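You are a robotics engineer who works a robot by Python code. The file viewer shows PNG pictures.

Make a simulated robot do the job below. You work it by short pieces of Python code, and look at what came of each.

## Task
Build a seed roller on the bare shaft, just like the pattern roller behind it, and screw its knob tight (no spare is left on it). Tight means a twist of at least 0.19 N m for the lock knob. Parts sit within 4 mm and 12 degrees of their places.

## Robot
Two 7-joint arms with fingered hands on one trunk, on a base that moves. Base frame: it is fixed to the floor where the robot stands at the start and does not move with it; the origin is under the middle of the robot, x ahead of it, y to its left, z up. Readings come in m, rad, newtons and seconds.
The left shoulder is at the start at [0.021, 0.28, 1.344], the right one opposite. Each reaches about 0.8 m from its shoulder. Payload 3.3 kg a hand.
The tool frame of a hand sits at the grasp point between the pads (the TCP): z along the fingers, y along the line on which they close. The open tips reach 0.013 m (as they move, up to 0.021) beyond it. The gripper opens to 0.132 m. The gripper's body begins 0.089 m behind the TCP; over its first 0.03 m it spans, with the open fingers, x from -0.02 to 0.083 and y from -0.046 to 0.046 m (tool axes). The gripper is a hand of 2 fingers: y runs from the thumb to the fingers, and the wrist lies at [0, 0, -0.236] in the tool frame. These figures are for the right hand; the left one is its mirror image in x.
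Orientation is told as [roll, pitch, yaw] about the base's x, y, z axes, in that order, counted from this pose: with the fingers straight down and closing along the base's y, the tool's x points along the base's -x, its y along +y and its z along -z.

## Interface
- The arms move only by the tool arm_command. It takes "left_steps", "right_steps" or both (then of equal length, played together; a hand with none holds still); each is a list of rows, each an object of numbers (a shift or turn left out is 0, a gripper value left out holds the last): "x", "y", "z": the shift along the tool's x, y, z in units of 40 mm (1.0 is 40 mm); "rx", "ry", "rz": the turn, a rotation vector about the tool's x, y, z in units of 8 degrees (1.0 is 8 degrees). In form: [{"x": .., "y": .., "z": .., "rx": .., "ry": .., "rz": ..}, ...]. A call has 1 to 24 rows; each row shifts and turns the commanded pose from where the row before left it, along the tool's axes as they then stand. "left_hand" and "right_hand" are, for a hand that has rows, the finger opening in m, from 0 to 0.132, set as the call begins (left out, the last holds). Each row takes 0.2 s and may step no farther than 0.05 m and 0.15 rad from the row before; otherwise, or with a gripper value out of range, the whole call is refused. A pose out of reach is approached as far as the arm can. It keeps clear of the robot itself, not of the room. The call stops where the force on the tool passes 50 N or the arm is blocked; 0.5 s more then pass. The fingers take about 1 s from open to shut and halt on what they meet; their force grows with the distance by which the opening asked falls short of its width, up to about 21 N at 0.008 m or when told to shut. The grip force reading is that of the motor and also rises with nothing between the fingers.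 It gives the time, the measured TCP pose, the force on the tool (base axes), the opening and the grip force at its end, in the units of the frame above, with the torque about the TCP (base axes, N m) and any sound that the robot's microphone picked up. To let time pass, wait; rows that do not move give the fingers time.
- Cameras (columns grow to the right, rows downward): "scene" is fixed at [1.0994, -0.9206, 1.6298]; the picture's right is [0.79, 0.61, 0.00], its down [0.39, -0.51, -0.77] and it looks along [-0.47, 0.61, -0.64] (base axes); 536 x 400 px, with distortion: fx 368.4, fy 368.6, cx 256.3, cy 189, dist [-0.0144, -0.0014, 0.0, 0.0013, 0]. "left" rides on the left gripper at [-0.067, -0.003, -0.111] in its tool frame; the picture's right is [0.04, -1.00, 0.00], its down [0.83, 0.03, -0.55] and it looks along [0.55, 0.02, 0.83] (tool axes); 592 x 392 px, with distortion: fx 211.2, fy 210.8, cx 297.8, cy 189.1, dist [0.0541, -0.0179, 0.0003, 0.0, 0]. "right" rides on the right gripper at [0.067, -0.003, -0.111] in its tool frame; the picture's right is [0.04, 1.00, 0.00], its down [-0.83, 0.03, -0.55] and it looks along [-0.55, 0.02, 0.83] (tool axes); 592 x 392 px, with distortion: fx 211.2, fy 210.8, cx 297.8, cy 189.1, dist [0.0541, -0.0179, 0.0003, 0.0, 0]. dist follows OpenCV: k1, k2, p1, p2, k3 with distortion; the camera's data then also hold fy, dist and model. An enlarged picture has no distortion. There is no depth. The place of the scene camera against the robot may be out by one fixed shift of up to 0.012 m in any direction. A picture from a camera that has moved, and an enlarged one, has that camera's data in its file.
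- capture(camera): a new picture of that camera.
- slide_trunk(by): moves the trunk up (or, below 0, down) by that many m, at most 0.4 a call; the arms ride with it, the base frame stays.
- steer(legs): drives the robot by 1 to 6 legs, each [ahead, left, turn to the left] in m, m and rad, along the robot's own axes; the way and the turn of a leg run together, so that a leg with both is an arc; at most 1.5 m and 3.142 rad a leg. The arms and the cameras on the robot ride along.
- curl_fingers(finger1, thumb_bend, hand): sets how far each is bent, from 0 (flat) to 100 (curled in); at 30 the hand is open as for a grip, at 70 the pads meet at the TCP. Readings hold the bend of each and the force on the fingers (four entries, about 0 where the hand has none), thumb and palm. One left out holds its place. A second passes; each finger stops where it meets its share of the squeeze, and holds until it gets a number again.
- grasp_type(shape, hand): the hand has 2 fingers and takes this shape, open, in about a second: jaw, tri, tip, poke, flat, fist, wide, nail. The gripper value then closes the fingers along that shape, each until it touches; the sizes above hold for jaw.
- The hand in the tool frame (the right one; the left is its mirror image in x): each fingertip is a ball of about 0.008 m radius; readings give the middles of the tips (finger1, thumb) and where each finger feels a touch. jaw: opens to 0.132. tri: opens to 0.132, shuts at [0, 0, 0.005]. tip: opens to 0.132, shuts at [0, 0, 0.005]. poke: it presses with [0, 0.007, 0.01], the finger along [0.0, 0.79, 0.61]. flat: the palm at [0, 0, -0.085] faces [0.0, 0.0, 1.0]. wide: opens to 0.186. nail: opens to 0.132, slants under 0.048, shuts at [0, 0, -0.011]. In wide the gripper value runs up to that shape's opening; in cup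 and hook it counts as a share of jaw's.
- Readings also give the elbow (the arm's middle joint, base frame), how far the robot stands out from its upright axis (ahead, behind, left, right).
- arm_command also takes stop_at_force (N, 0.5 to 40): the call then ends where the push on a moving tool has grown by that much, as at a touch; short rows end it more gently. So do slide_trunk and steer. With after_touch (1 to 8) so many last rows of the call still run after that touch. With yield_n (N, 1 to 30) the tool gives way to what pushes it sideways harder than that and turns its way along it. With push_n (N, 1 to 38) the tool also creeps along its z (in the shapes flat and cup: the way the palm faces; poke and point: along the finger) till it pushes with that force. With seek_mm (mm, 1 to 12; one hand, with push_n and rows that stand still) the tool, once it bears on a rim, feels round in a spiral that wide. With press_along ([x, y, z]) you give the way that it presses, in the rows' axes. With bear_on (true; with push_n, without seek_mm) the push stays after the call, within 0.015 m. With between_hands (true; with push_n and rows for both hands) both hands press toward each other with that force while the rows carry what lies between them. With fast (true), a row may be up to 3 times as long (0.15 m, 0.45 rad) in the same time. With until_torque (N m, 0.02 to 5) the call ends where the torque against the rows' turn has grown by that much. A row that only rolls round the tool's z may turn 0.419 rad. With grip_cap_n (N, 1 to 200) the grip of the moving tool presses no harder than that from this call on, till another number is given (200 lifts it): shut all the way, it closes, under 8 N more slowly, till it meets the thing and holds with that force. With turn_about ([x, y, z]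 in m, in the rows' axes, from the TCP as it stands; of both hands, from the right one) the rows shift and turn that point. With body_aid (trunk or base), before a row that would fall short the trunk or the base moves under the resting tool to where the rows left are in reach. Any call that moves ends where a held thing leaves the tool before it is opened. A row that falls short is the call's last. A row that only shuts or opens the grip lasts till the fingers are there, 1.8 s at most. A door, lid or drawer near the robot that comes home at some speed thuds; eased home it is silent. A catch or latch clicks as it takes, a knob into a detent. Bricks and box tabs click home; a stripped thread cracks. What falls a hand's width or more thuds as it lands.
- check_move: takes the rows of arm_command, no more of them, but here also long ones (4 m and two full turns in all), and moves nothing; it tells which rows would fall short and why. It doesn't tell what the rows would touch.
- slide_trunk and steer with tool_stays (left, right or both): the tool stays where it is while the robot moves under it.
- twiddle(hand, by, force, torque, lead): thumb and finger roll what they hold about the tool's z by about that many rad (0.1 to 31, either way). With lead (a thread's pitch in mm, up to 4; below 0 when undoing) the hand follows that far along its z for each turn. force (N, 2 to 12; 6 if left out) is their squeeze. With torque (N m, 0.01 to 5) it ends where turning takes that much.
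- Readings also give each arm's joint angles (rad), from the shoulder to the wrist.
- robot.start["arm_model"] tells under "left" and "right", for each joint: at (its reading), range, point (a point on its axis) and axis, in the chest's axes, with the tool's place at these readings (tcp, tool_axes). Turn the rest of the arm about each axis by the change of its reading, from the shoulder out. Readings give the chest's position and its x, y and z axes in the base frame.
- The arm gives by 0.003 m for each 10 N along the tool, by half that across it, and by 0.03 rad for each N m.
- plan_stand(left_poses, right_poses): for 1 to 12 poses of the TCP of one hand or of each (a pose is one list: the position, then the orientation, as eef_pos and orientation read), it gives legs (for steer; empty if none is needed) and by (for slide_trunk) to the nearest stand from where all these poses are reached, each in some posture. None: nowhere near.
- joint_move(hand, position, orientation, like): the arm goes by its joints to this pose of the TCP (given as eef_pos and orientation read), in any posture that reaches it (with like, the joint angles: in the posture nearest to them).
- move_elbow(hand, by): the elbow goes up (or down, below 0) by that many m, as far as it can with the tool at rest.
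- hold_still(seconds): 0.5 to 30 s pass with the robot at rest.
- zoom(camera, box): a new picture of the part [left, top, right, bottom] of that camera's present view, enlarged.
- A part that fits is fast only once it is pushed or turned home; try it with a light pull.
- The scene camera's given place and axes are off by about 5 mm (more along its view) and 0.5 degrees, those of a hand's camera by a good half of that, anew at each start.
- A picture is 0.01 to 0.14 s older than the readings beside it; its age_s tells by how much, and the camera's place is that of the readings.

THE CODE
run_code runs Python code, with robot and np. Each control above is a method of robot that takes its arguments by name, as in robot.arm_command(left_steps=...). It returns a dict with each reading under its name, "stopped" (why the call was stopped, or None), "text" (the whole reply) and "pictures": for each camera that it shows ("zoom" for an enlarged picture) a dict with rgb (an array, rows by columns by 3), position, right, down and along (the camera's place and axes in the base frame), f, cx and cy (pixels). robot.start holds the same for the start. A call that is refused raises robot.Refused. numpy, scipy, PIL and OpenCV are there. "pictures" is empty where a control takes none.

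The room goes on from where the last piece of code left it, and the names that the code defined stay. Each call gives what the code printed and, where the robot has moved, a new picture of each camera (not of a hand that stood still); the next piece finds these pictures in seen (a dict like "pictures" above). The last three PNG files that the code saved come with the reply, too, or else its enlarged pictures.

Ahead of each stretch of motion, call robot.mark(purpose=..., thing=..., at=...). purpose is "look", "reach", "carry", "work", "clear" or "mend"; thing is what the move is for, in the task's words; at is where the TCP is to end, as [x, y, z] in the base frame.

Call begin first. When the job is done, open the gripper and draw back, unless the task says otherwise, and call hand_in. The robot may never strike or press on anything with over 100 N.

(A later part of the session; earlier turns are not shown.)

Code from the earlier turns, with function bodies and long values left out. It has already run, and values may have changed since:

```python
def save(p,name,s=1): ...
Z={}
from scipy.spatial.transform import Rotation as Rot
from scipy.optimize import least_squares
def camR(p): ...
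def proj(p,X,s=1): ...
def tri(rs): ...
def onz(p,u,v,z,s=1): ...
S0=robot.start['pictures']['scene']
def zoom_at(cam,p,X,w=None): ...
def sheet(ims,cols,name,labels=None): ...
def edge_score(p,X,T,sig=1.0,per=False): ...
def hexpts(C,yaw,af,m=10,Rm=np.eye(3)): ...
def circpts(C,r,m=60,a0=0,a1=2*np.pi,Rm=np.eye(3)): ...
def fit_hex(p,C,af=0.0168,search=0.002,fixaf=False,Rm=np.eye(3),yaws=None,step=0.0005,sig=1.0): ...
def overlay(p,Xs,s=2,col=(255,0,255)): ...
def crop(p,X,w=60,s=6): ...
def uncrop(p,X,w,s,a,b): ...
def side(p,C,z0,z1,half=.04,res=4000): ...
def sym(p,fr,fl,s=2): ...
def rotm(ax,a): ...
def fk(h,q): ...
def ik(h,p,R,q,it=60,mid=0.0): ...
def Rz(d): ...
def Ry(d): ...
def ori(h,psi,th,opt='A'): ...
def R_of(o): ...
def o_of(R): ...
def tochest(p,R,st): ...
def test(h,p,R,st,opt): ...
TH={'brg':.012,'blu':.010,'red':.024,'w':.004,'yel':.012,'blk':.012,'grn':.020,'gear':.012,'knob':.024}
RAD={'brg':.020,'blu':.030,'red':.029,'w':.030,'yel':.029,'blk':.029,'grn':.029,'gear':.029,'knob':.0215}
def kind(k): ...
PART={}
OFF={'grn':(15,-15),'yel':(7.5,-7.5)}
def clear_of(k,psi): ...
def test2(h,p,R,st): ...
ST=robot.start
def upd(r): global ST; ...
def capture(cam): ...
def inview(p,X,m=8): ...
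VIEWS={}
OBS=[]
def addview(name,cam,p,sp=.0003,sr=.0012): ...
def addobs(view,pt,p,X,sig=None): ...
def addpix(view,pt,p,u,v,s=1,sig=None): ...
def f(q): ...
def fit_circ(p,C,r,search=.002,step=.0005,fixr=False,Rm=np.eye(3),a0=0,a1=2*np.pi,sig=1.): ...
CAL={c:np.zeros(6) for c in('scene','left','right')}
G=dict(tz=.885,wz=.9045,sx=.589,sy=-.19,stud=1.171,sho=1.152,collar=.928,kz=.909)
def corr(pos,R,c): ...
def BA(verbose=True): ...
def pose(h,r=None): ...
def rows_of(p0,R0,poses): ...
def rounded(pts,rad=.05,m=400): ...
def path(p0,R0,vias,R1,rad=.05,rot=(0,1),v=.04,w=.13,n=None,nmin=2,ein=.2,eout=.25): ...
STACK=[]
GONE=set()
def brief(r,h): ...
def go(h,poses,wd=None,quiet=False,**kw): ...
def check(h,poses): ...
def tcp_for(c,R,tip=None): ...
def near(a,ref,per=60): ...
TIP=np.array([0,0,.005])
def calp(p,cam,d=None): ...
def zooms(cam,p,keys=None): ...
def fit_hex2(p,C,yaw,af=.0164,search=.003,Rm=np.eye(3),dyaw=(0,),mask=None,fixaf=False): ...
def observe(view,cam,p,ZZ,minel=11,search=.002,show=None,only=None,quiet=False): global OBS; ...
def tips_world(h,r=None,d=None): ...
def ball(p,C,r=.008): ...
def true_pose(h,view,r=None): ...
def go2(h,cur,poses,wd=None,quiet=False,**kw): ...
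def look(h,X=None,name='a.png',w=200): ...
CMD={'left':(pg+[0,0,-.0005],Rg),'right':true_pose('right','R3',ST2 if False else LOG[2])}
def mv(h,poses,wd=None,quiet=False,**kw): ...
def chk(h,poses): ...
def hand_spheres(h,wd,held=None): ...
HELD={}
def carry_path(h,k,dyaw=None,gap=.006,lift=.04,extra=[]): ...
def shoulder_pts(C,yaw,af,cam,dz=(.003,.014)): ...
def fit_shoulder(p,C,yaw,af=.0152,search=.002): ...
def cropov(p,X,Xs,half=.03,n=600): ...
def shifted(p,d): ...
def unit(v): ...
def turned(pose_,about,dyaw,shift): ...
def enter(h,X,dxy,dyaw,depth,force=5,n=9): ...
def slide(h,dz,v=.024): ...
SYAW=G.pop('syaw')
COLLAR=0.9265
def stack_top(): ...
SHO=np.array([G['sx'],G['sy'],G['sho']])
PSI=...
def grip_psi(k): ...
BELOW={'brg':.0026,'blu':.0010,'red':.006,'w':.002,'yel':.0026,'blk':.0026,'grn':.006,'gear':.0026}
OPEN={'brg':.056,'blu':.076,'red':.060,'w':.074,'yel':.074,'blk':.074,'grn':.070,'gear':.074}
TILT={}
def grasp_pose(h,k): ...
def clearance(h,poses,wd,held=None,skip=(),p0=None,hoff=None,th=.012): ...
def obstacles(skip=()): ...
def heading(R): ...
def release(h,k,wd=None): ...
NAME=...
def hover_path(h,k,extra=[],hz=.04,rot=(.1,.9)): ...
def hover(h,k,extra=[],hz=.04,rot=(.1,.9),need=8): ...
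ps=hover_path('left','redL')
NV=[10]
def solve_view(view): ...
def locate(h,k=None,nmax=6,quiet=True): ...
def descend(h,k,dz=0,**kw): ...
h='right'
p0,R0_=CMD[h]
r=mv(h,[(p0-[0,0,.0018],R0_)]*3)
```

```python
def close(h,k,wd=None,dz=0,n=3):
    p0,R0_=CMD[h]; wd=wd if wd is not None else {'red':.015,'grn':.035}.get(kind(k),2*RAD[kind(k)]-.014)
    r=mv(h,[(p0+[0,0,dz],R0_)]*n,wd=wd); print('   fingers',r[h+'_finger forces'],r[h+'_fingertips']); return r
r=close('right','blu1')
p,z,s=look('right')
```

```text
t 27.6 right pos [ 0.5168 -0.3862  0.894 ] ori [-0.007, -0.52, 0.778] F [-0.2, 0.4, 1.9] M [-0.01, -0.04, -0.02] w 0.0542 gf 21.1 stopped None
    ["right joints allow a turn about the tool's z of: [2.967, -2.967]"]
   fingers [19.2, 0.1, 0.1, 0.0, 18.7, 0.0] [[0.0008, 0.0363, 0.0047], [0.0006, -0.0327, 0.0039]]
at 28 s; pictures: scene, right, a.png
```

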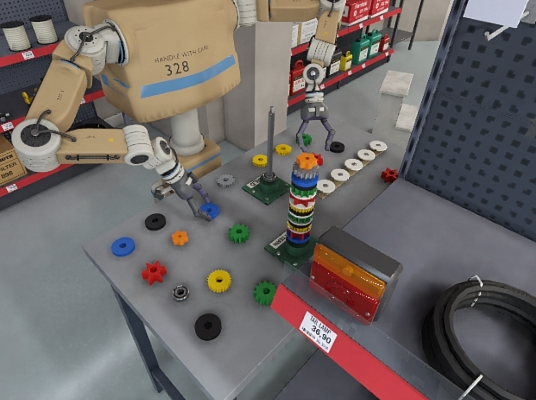

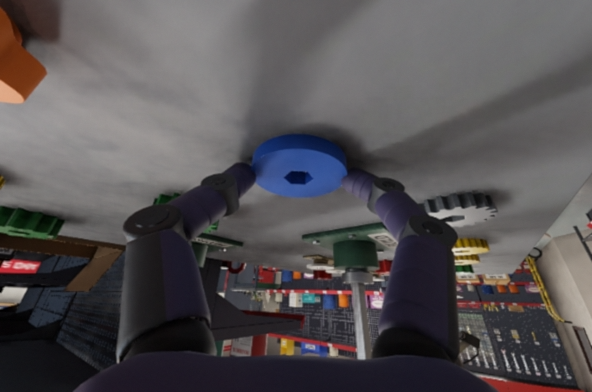

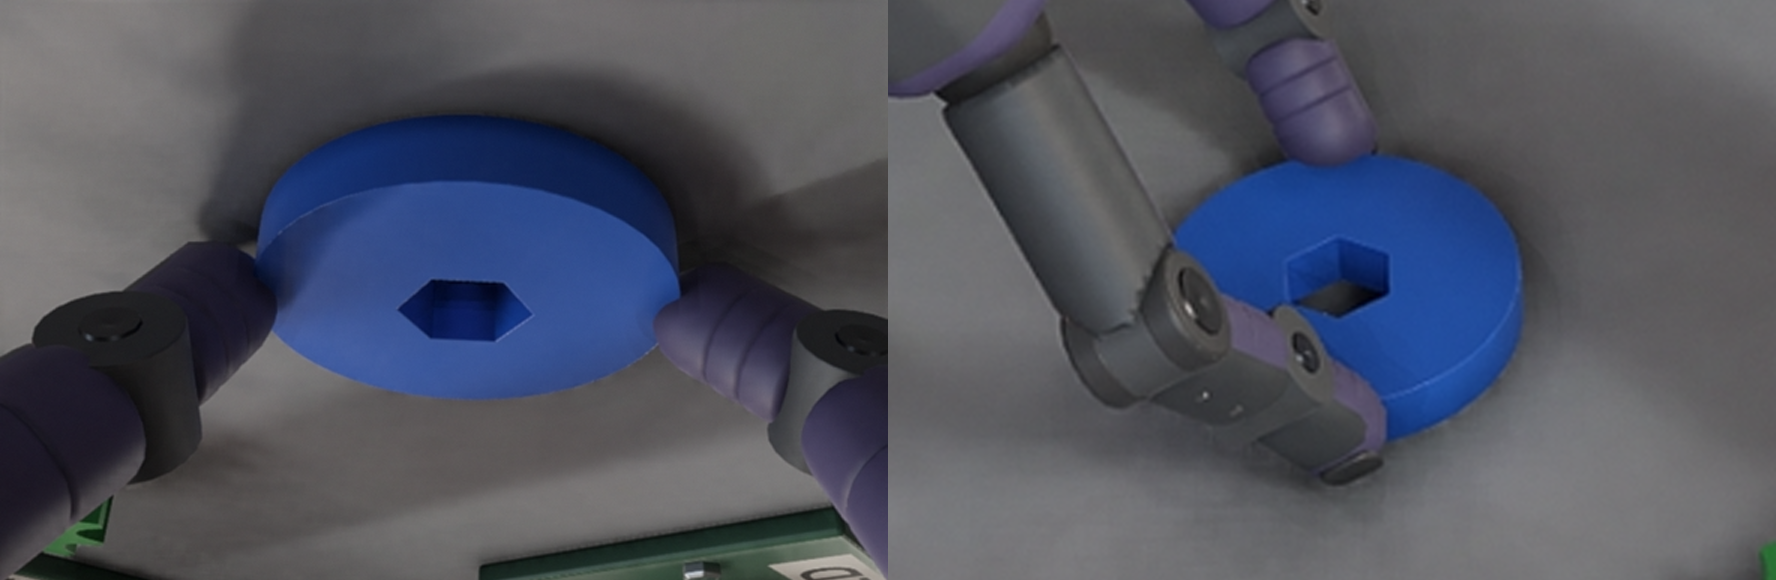

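```python
def carry(h,k,extra=[],gap=.007,**kw):
    GONE.add(k); ps=carry_path(h,k,gap=gap,extra=extra,**kw)
    cl=clearance(h,ps[1:],ST[h+'_gripper_width'],held=RAD[kind(k)],hoff=HELD[h]['off'],th=TH[kind(k)],p0=ps[0][0]); print('carry',k,len(ps),cl)
    assert min(v for j,v in cl.items() if j!='table')>min(4,gap*700) and chk(h,ps)
    robot.mark(purpose='carry',thing=NAME[kind(k)]+' onto the shaft',at=[float(x) for x in ps[-1][0]*[1,1,0]+[0,0,stack_top()+TH[kind(k)]+.002]])
    return mv(h,ps)
sb=fit_shoulder(calp(Z['topS'],'scene'),SHO,G['syaw']); sb2=fit_shoulder(calp(zoom_at('scene',calp(S0,'scene'),SHO+[0,0,.018]),'scene'),SHO,G['syaw'])
SC_OFF=(sb[0]+sb2[0])/2-SHO; print(sb[0]-SHO,sb2[0]-SHO)
MEAS={}
def measure(h,name='a.png',use_scene=True,smask=None):
    k=HELD[h]['k']; ph=capture(h); c0=CMD[h][0]+CMD[h][1]@HELD[h]['off']; mid=(c0+SHO)/2
    zh=calp(zoom_at(h,calp(ph,h),mid,w=140 if kind(k) not in('red','grn') else 165),h); zs=shifted(calp(zoom_at('scene',calp(S0,'scene'),SHO+[0,0,.018]),'scene'),-SC_OFF)
    a=fit_shoulder(zh,SHO,G['syaw'],search=.0035); zh2=shifted(zh,-(a[0]-SHO))
    ha=fit_hex2(zh2,c0,G['syaw'],af=.0168,search=.004,dyaw=(-4,0,4))
    r1=(zh2['position'],unit(ha[0]-zh2['position']))
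    # range from the hole's apparent size
    Xs=r1[0]+(ha[0]-r1[0])*AFH/ha[2]
    hb=fit_hex2(zs,Xs,ha[1],af=.0163,search=.0015,mask=smask)
    r2=(zs['position'],unit(hb[0]-zs['position'])); X,e=tri([r1,r2])
    afh=ha[2]*np.linalg.norm(X-r1[0])/np.linalg.norm(ha[0]-r1[0])
    print('shoulder',np.round((a[0]-SHO)*1e3,1),'af %.2f sc %.2f'%(a[1]*1e3,a[2]),'| hand yaw %.1f af %.2f sc %.2f | scene yaw %.1f af %.2f sc %.2f'%(ha[1],afh,ha[3],*hb[1:]))
    print('hole-shaft tri',np.round((X-SHO)*1e3,2),'miss %.2f'%(2e3*e[0]),' by size',np.round((Xs-SHO)*1e3,2),' planned z %.1f'%((c0-SHO)[2]*1e3))
    if name:
        O=[circpts(X,RAD[kind(k)],90)[0]]
        sheet([cropov(zh2,mid,[a[3]-(a[0]-SHO),hexpts(ha[0],np.radians(ha[1]),ha[2]*1e-3)[0]]+O,half=.036,n=640),cropov(zs,mid,[shoulder_pts(SHO,G['syaw'],.015,zs['position'])[0],hexpts(hb[0],np.radians(hb[1]),hb[2]*1e-3)[0]]+O,half=.036,n=640)],2,name)
    MEAS[h]=dict(X=X,Xs=Xs,yaw=ha[1],miss=2*e[0],afh=afh,sc=(a[2],ha[3],hb[3]),zh=zh2,zs=zs,c0=c0,afs=a[1],hb=hb)
    return MEAS[h]
AFH=16.83
carry('right','blu1')
m=measure('right')
```

```text
[0.     0.     0.0001] [0. 0. 0.]
carry blu1 13 {'shaft': 7.1, 'table': 21.8, 'knob': 61.4, 'blkR': 62.4}
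t 28.7 right pos [ 0.517  -0.3818  0.9376] ori [-0.006, -0.525, 0.777] F [0.4, 0.2, 0.0] M [-0.01, 0.0, 0.01] w 0.0458 gf 0.1 stopped stopped in row 4 (right hand): the held thing left the tool; the commanded pose is now the measured one
    ["right joints allow a turn about the tool's z of: [2.793, -3.142]", 'stopped in row 4 (right hand): the held thing left the tool; the commanded pose is now the measured one']
shoulder [ -43.2 -198.4  404.6] af -9.07 sc 0.27 | hand yaw 55.7 af 16.99 sc 0.03 | scene yaw 55.7 af 16.30 sc 0.01
hole-shaft tri [ -91.3  -240.63 -196.03] miss 0.52  by size [ -91.42 -238.9  -199.24]  planned z -216.0
at 29 s; pictures: scene, right, a.png
```

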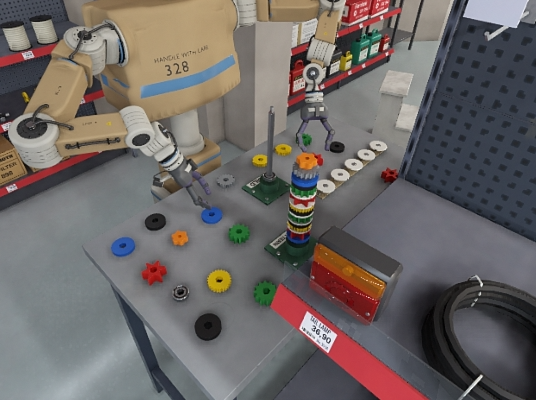

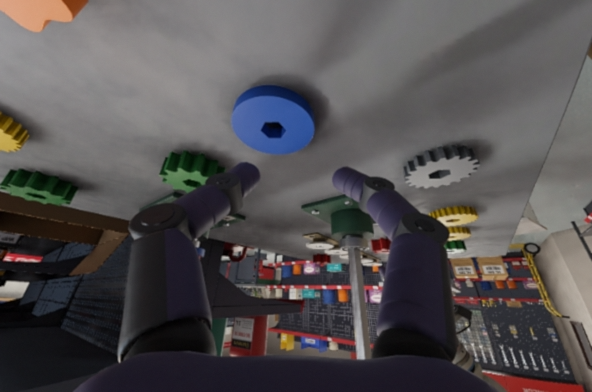

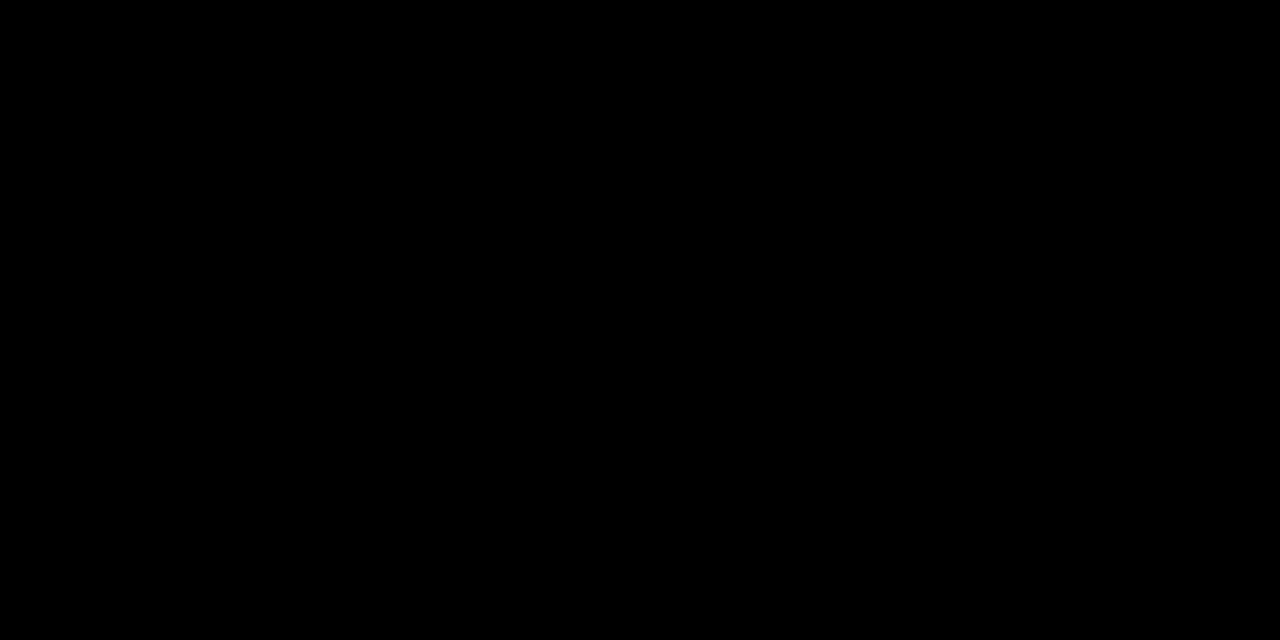

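```python
print(ST['text'])
GONE.discard('blu1'); HELD.pop('right',None)
def refind(k,guess,search=.004):
    zs=calp(zoom_at('scene',calp(S0,'scene'),guess),'scene')
    X,y,af,sc=fit_hex2(zs,guess,30,af=.0164,search=search,dyaw=np.arange(-30,30,7.5)); return X,y%60,af,sc,zs
pr_=calp(capture('right'),'right'); g=onz(pr_,273,129,PART['blu1']['c'][2]); print(g,PART['blu1']['c'])
X,y,af,sc,zs=refind('blu1',g); print(X,y,af,sc)
zh=calp(zoom_at('right',pr_,g),'right'); print(fit_hex2(zh,X,y))
# close look at the fingertips from the side
T=tips_world('left'); zf=calp(zoom_at('scene',calp(S0,'scene'),T.mean(0)),'scene')
T2=tips_world('right'); zg=calp(zoom_at('right',pr_,T2.mean(0),w=170),'right')
sheet([cropov(zs,X,[hexpts(X,np.radians(y),af*1e-3)[0],circpts(X,.03)[0],circpts(X-[0,0,.01],.03)[0]],half=.04,n=700),cropov(zf,T.mean(0),[],half=.055,n=700)],2,'a.png')
save(zg,'b.png',2)
```

```text
time: 28.7
left_eef_pos: [0.6312, 0.0228, 0.9431]
left_orientation: [0.0, 0.522, 2.369]
left_ft_force: [0.2, -0.3, 0.4]
left_moment: [0.01, 0.01, -0.01]
left_gripper_width: 0.0601
left_grip_force: 0.0
left_shape: jaw
left_bend: [52.0, 52.0]
left_finger forces: [0.0, 0.0, 0.0, 0.0, 0.0, 0.1]
left_fingertips: [[-0.0007, 0.0381, 0.0058], [-0.0004, -0.0391, 0.0045]]
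left_joint angles: [1.688, 0.911, -2.161, 2.087, -0.59, -0.38, 0.311]
left_elbow: [0.4716, 0.3037, 1.3046]
right_eef_pos: [0.517, -0.3818, 0.9376]
right_orientation: [-0.006, -0.525, 0.777]
right_ft_force: [0.4, 0.2, 0.0]
right_moment: [-0.01, 0.0, 0.01]
right_gripper_width: 0.0458
right_grip_force: 0.1
right_shape: jaw
right_bend: [56.0, 56.0]
right_finger forces: [0.0, 0.0, 0.1, 0.0, 0.1, 0.0]
right_fingertips: [[-0.0006, 0.0311, 0.0051], [0.0005, -0.031, 0.0052]]
right_joint angles: [1.087, 0.93, -1.415, 2.251, -1.002, -0.532, 0.154]
right_elbow: [0.3329, -0.6776, 1.2126]
right joints allow a turn about the tool's z of: [2.793, -3.142]
trunk travel left (down, up): [-0.58, 0.181]
robot x, y, heading: [0.2003, -0.1636, -0.11]
stands out: [0.449, 0.308, 0.567, 0.562]
chest position: [0.2022, -0.1656, 1.2978]
chest axes: [[0.9935, -0.1136, -0.0098], [0.1136, 0.9935, 0.0008], [0.0096, -0.0019, 1.0]]
stopped in row 4 (right hand): the held thing left the tool; the commanded pose is now the measured one
[ 0.5367 -0.3902  0.8906] [ 0.5189 -0.3834  0.8906]
[ 0.5364 -0.39    0.8906] 18.30294914928497 16.5027492905851 0.36741364002227783
(array([ 0.5376, -0.3891,  0.8906]), np.float64(18.477451071484424), np.float64(17.031822040475255), np.float64(0.4797598719596863))
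at 29 s; pictures: a.png, b.png
```

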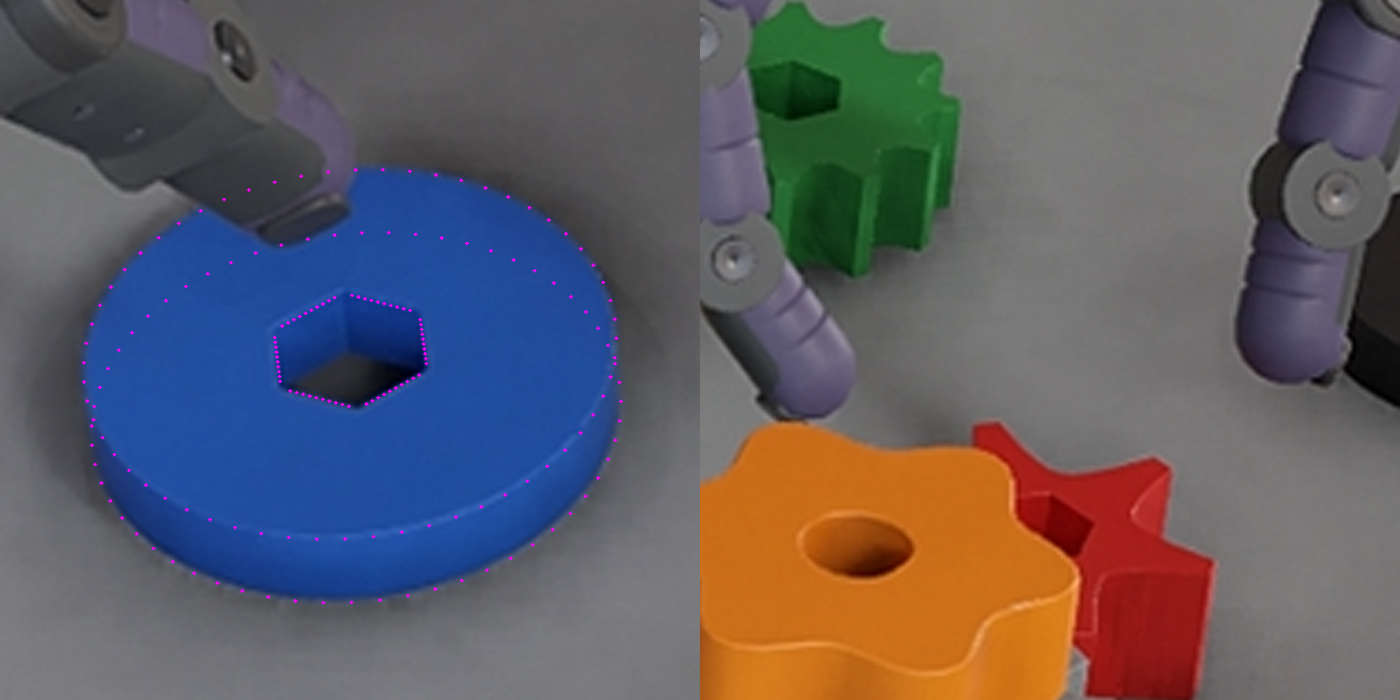

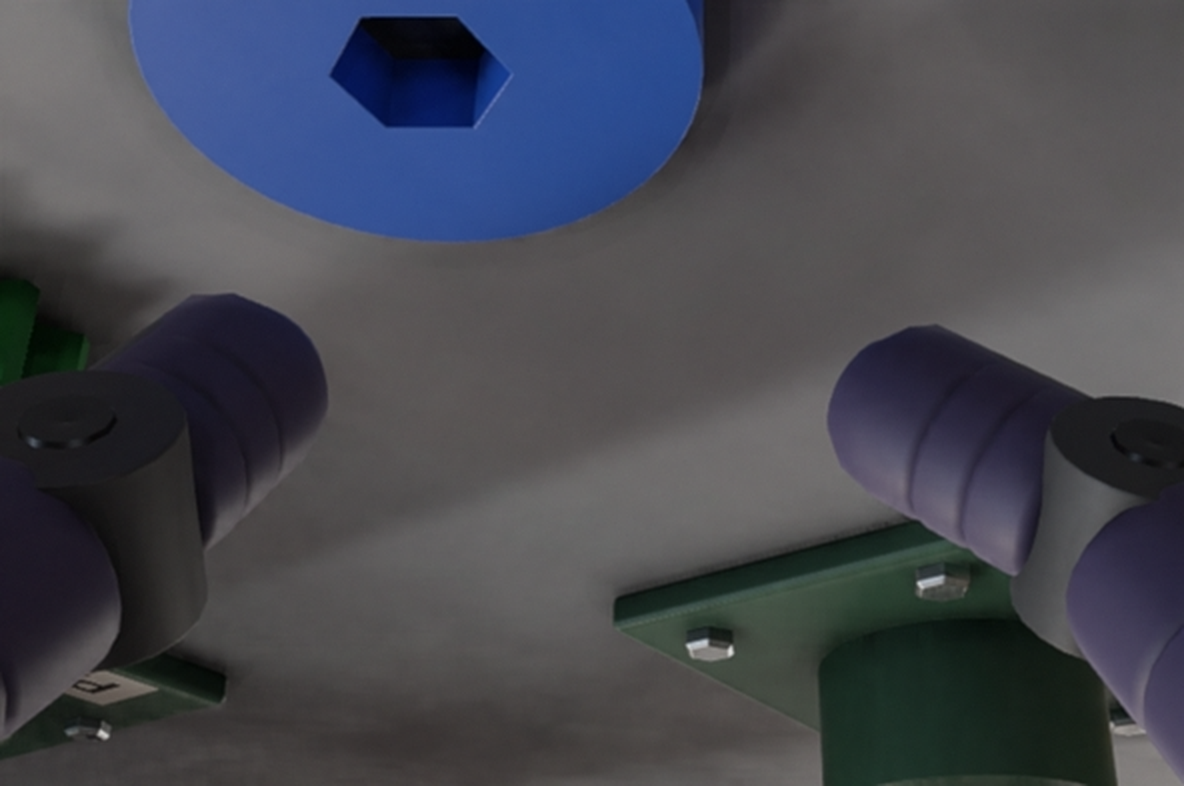

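```python
OBS[:]=[o for o in OBS if o[1]!='blu1']
PART['blu1'].update(c=np.array([.5365,-.3899,G['tz']+.010]),yaw=18.4); PSI['blu1']=48
h='right'; locate(h,'blu1')
pg,Rg=grasp_pose(h,'blu1'); pg=pg-[0,0,.0035]
ps=path(*CMD[h],[pg+[0,0,.028],pg+[0,0,.006]],Rg,rad=.015,v=.015,rot=(0,.6))+[(pg+[0,0,.002],Rg),(pg,Rg)]
print(len(ps),clearance(h,ps,.074))
robot.mark(purpose='mend',thing='blue end disc that slipped out',at=[float(x) for x in pg])
r=mv(h,ps,wd=.074); print(r['right_finger forces'],r['right_fingertips'],pg)
p,z,s=look('right')
```

```text
locate R12 n 5 ['blu1', 'grnR', 'gear', 'yel1', 'grnF'] max res 1.2 true-CMD [ 0.3  0.2 -1.3] read-CMD [0. 0. 0.] rot [ 0.7  1.7 -0.8] 
6 {'table': -2.5, 'blu1': 7.0, 'blkR': 38.3, 'grnR': 43.2}
t 30.2 right pos [ 0.5353 -0.3927  0.8953] ori [0.002, -0.525, 0.843] F [-0.8, 0.1, 7.4] M [0.11, 0.11, 0.01] w 0.0729 gf 0.0 stopped None
    ["right joints allow a turn about the tool's z of: [3.316, -2.967]"]
!! off by [ 0.4598 -0.9305  4.8347]
[4.9, 0.0, 0.0, 0.0, 2.1, 0.0] [[0.0007, 0.0447, 0.0053], [0.0005, -0.0458, 0.0049]] [ 0.5348 -0.3918  0.8905]
at 30 s; pictures: scene, right, a.png
```

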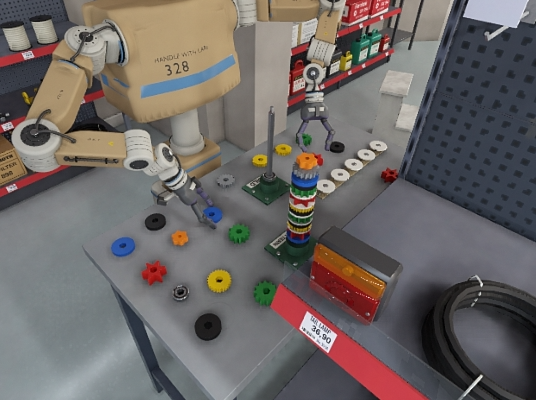

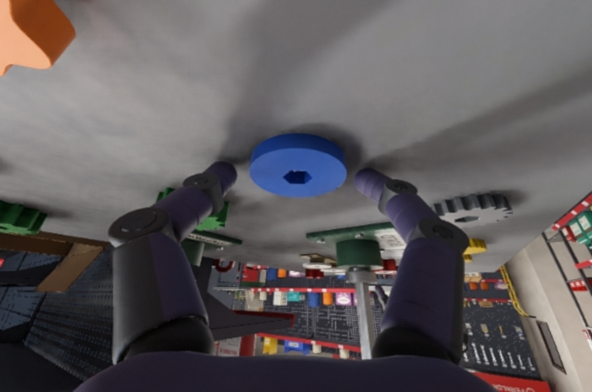

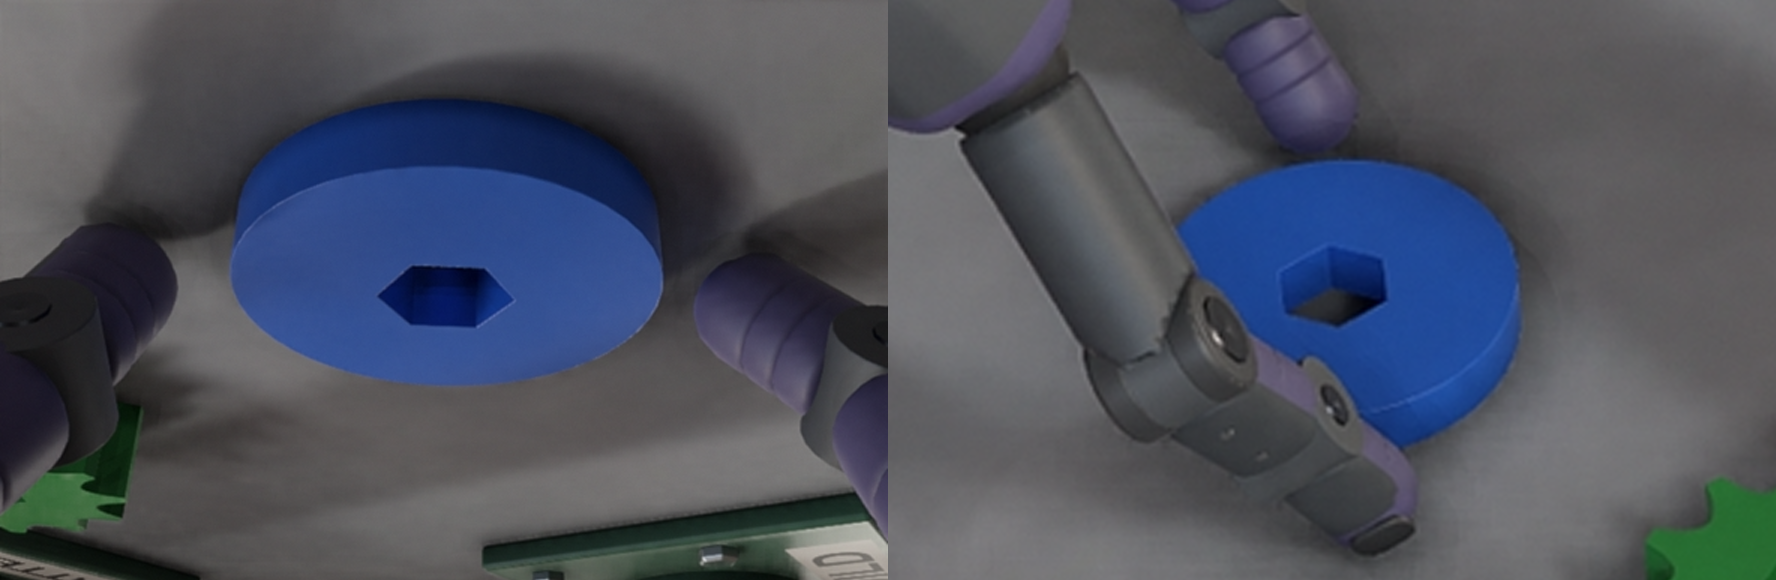

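```python
h='right'; ph=capture(h); pc=calp(ph,h); c=PART['blu1']['c']
zc=calp(zoom_at(h,pc,c,w=120),h); X,y,af,sc=fit_hex2(zc,c,18.4); Xo,ro,so=fit_circ(zc,X,.03,search=.001); print(X-c,y,af,Xo-c,ro)
zs=calp(zoom_at('scene',calp(S0,'scene'),c),'scene'); Xs_,ys_,afs,_=fit_hex2(zs,c,18.4); Xso,rso,_=fit_circ(zs,Xs_,.03,search=.001); print(Xs_-c,afs,Xso-c,rso)
# camera placed so that the disc has its scene size and place
cam=zc['position']; sh=c-(cam+(X-cam)*rso/ro); print('cam shift',sh*1e3)
T=tips_world(h)+sh; ims=[]
ZT=[]
for t in T:
    zt=shifted(calp(zoom_at(h,pc,t-sh),h),sh); ZT.append(zt)
    ims.append(cropov(zt,t,[ball(zt,t),circpts(c,rso*1e-3,200)[0],circpts(c-[0,0,.01],rso*1e-3,200)[0]],half=.02,n=600))
zs2=shifted(zs,c-Xs_)
for t in T: ims.append(cropov(zs2,t,[ball(zs2,t),circpts(c,rso*1e-3,200)[0],circpts(c-[0,0,.01],rso*1e-3,200)[0]],half=.02,n=600))
sheet(ims,2,'a.png'); print((T-c)*1e3)
```

```text
[0.0014 0.0005 0.    ] 18.280103357555348 16.90815904210209 [0.0014 0.0005 0.    ] 30.25915380176761
[-0.0002 -0.      0.    ] 16.502279707008597 [ 0.0001 -0.      0.    ] 30.14421513569372
cam shift [-1.1504 -0.2044 -0.2532]
[[-34.3988  28.2359  -0.4481]
 [ 33.2149 -31.9202  -0.1583]]
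at 30 s; pictures: a.png
```

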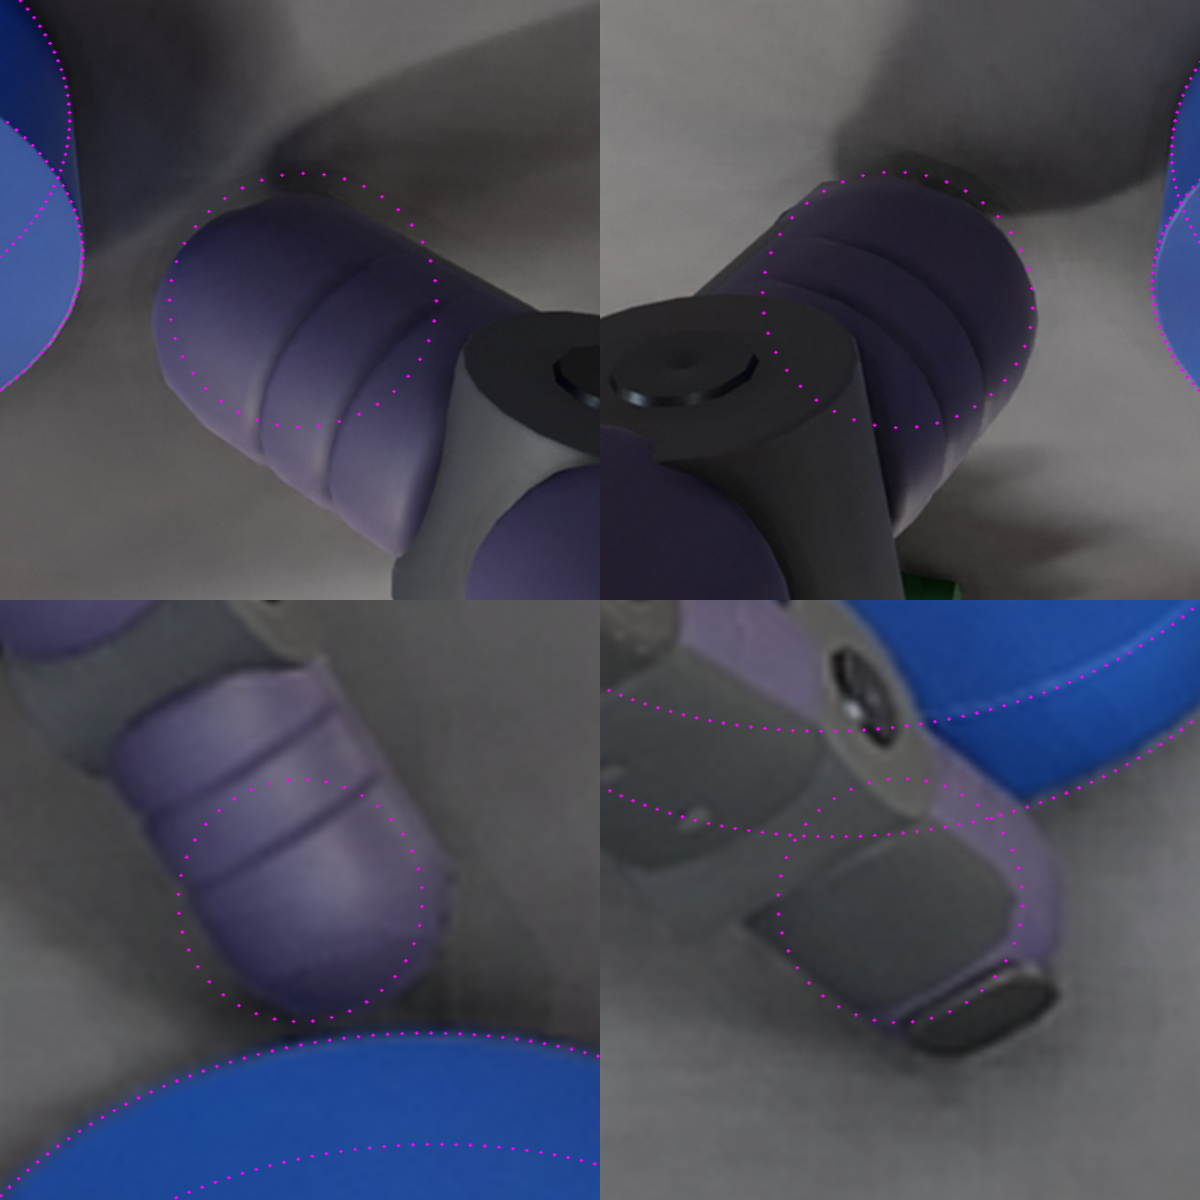

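```python
h='right'; p0,R0_=CMD[h]
r=mv(h,[(p0,R0_)]*4,wd=.040,grip_cap_n=8); print(r['right_finger forces'],r['right_fingertips'])
p,z,s=look('right')
```

```text
t 31.3 right pos [ 0.5369 -0.3913  0.8941] ori [0.004, -0.527, 0.843] F [0.4, 1.0, 7.7] M [0.15, 0.13, 0.04] w 0.056 gf 7.8 stopped None
    ["right joints allow a turn about the tool's z of: [3.316, -2.967]"]
!! off by [2.0598 0.4695 3.6347]
[11.9, 0.0, 0.0, 0.1, 7.5, 0.0] [[0.0002, 0.0372, 0.0052], [0.0001, -0.0342, 0.0041]]
at 31 s; pictures: scene, right, a.png
```

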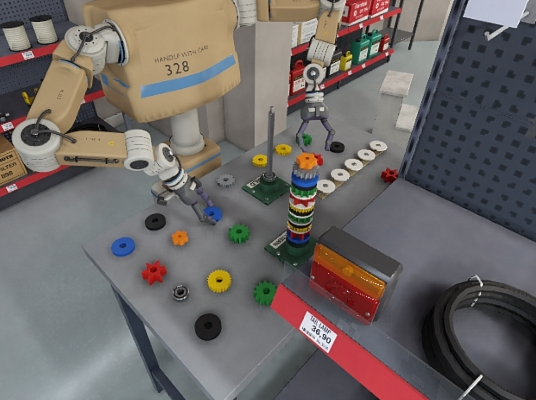

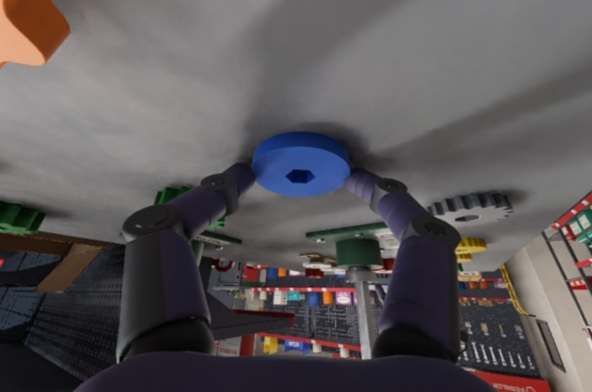

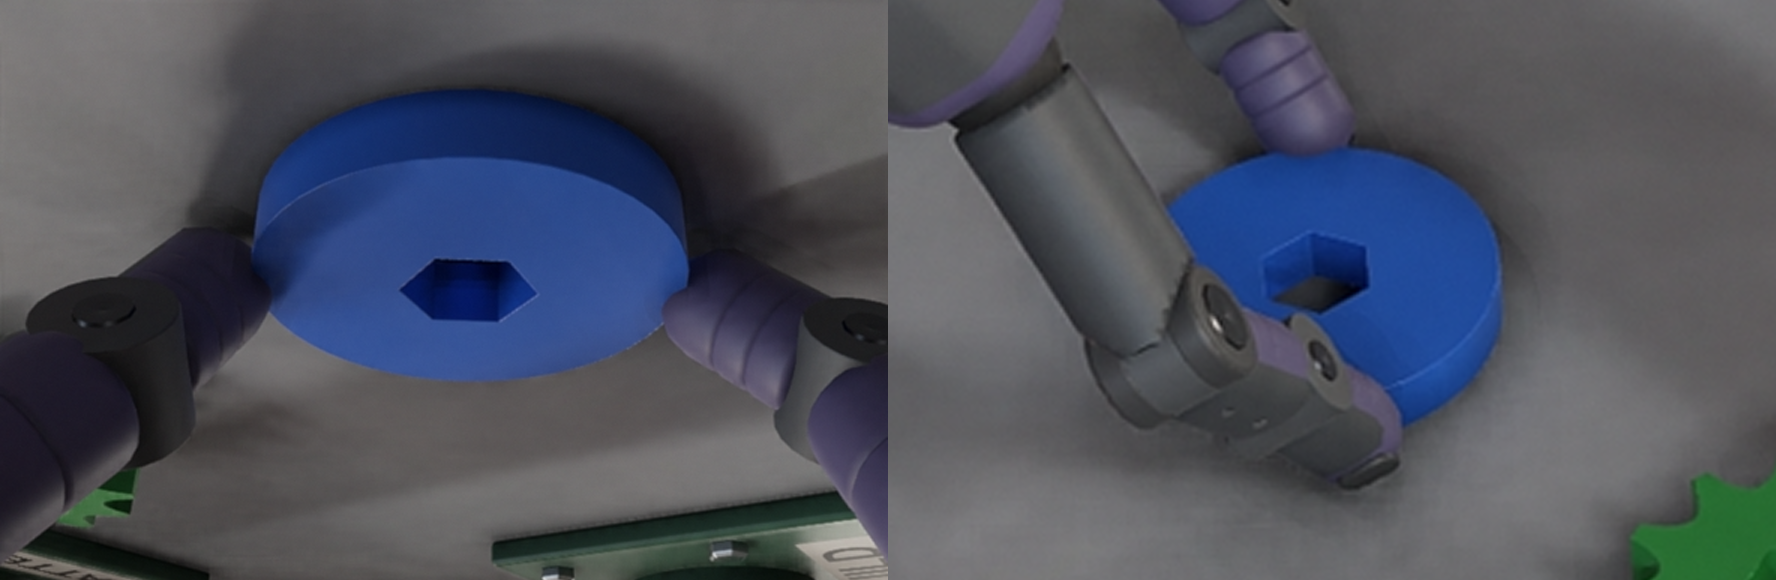

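```python
h='right'; ph=capture(h); pc=calp(ph,h); c=PART['blu1']['c']
zs=calp(zoom_at('scene',calp(S0,'scene'),c),'scene'); Xs_,ys_,afs,_=fit_hex2(zs,c,18.4); Xso,rso,_=fit_circ(zs,Xs_,.03,search=.001); print((Xs_-c)*1e3,ys_,afs,(Xso-c)*1e3,rso)
c=Xs_
zc=calp(zoom_at(h,pc,c,w=120),h); X,y,af,sc=fit_hex2(zc,c,18.4); Xo,ro,so=fit_circ(zc,X,.03,search=.001); print((X-c)*1e3,y,af,(Xo-c)*1e3,ro)
cam=zc['position']; sh=c-(cam+(X-cam)*30.14/ro); print('cam shift',sh*1e3)
T=tips_world(h)+sh; ims=[]
for t in T:
    zt=shifted(calp(zoom_at(h,pc,t-sh),h),sh)
    ims.append(cropov(zt,t,[ball(zt,t),circpts(c,.0301,200)[0],circpts(c-[0,0,.01],.0301,200)[0]],half=.02,n=600))
for t in T: ims.append(cropov(zs,t,[ball(zs,t),circpts(c,.0301,200)[0]],half=.02,n=600))
sheet(ims,2,'a.png'); print((T-c)@Rz(48.4)*1e3)
```

```text
[-2.1477  1.1709  0.    ] 17.805974095680156 16.474631332794353 [-1.9064  1.3005  0.    ] 30.012666494917386
[ 0.0946 -0.1068  0.    ] 18.334237614973812 16.920114959046902 [ 0.1053 -0.1766  0.    ] 30.269112248057198
cam shift [ 0.2192  0.4867 -0.2839]
[[  2.7107  33.7634  -1.2855]
 [  2.2633 -37.6397  -0.5313]]
at 31 s; pictures: a.png
```

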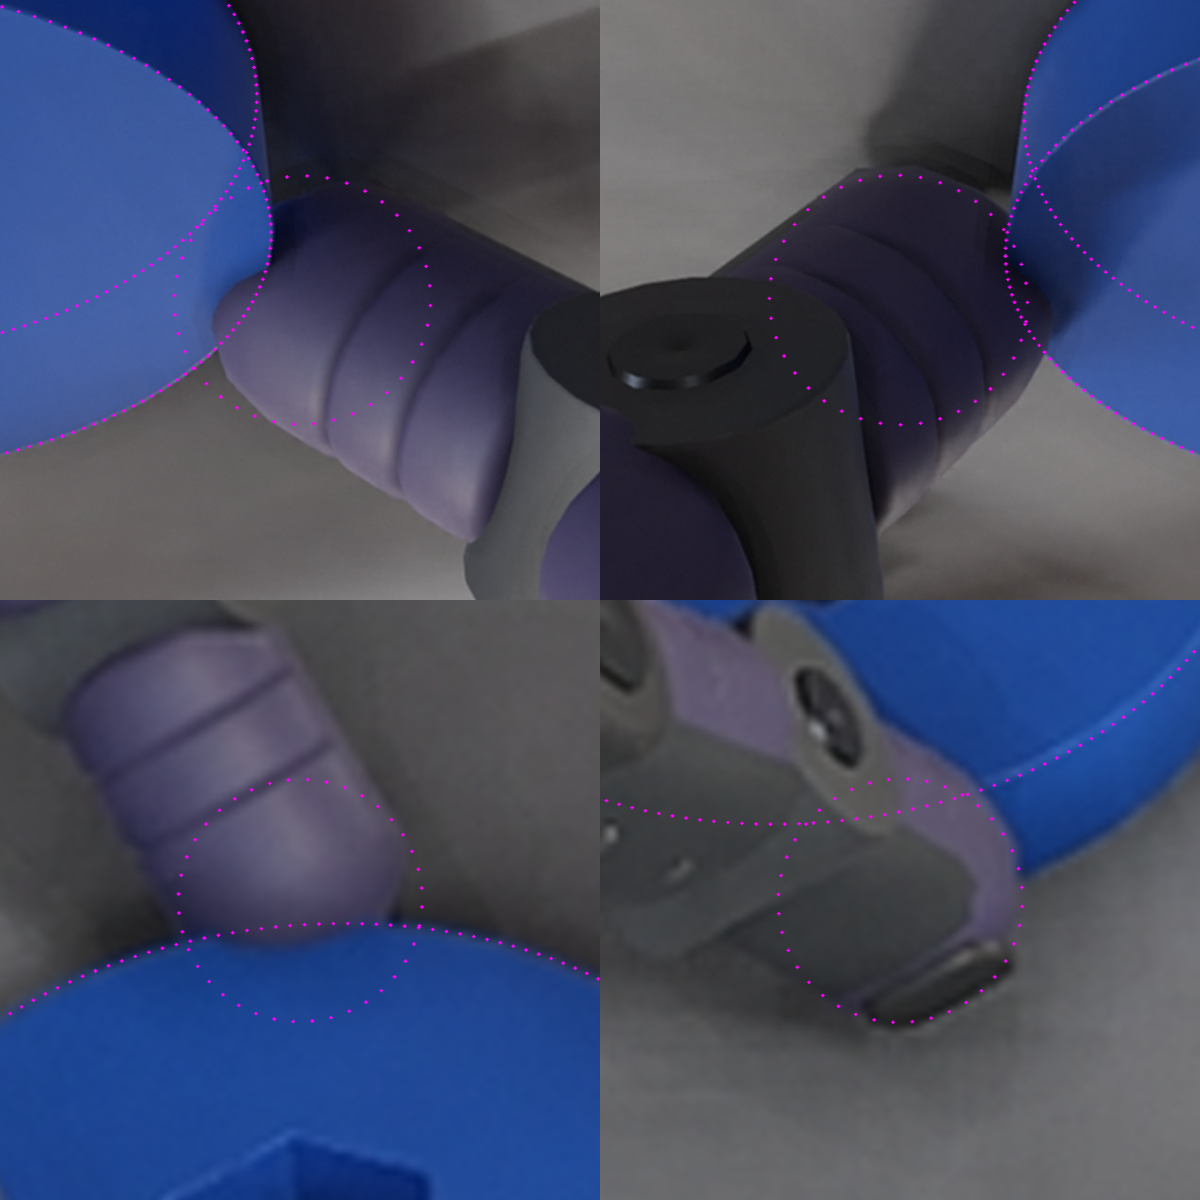

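```python
h='right'; p0,R0_=CMD[h]; PART['blu1'].update(c=c.copy(),yaw=18.3)
def inhand(h,k,guess=None):
    ph=capture(h); pc=calp(ph,h); pt,Rt=pose(h); g=pt+Rt@TIP+[0,0,BELOW[kind(k)]]
    z=calp(zoom_at(h,pc,g,w=125),h); X,y,af,sc=fit_hex2(z,g,PART[k]['yaw'],af=.0168,search=.003,dyaw=(-4,0,4))
    Xs=z['position']+(X-z['position'])*AFH/af
    o=(Xs-pt-Rt@TIP)@Rz(np.degrees(np.arctan2(Rt[1,2],Rt[0,2])))
    print('in hand: px',np.round(proj(pc,X)[0],2),'hole top from tips (along,left,up)',np.round(o*1e3,1),'yaw %.1f af %.2f sc %.2f'%(y,af,sc))
    return Rt.T@(Xs-pt),y,z
inhand(h,'blu1')
robot.mark(purpose='carry',thing='blue end disc onto the shaft',at=[G['sx'],G['sy'],stack_top()+.012])
r=mv(h,[(p0+[0,0,dz],R0_) for dz in(.003,.007,.012,.018)]); print(r['right_finger forces'],r['right_fingertips'])
off,y,_=inhand(h,'blu1')
p,z,s=look('right')
```

```text
in hand: px [300.29 176.7 ] hole top from tips (along,left,up) [-2.9  3.4  1.2] yaw 18.1 af 16.88 sc 0.46
t 32.6 right pos [ 0.5345 -0.3917  0.9078] ori [0.0, -0.521, 0.845] F [-0.1, 0.4, 0.7] M [-0.01, 0.0, -0.03] w 0.0558 gf 7.6 stopped None
    ["right joints allow a turn about the tool's z of: [3.142, -2.967]"]
[7.3, 0.0, 0.1, 0.1, 7.2, 0.1] [[0.0002, 0.0372, 0.0052], [0.0001, -0.0342, 0.0041]]
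in hand: px [299.47 176.93] hole top from tips (along,left,up) [2.4 1.5 0.5] yaw 18.2 af 16.72 sc 0.35
at 33 s; pictures: scene, right, a.png
```

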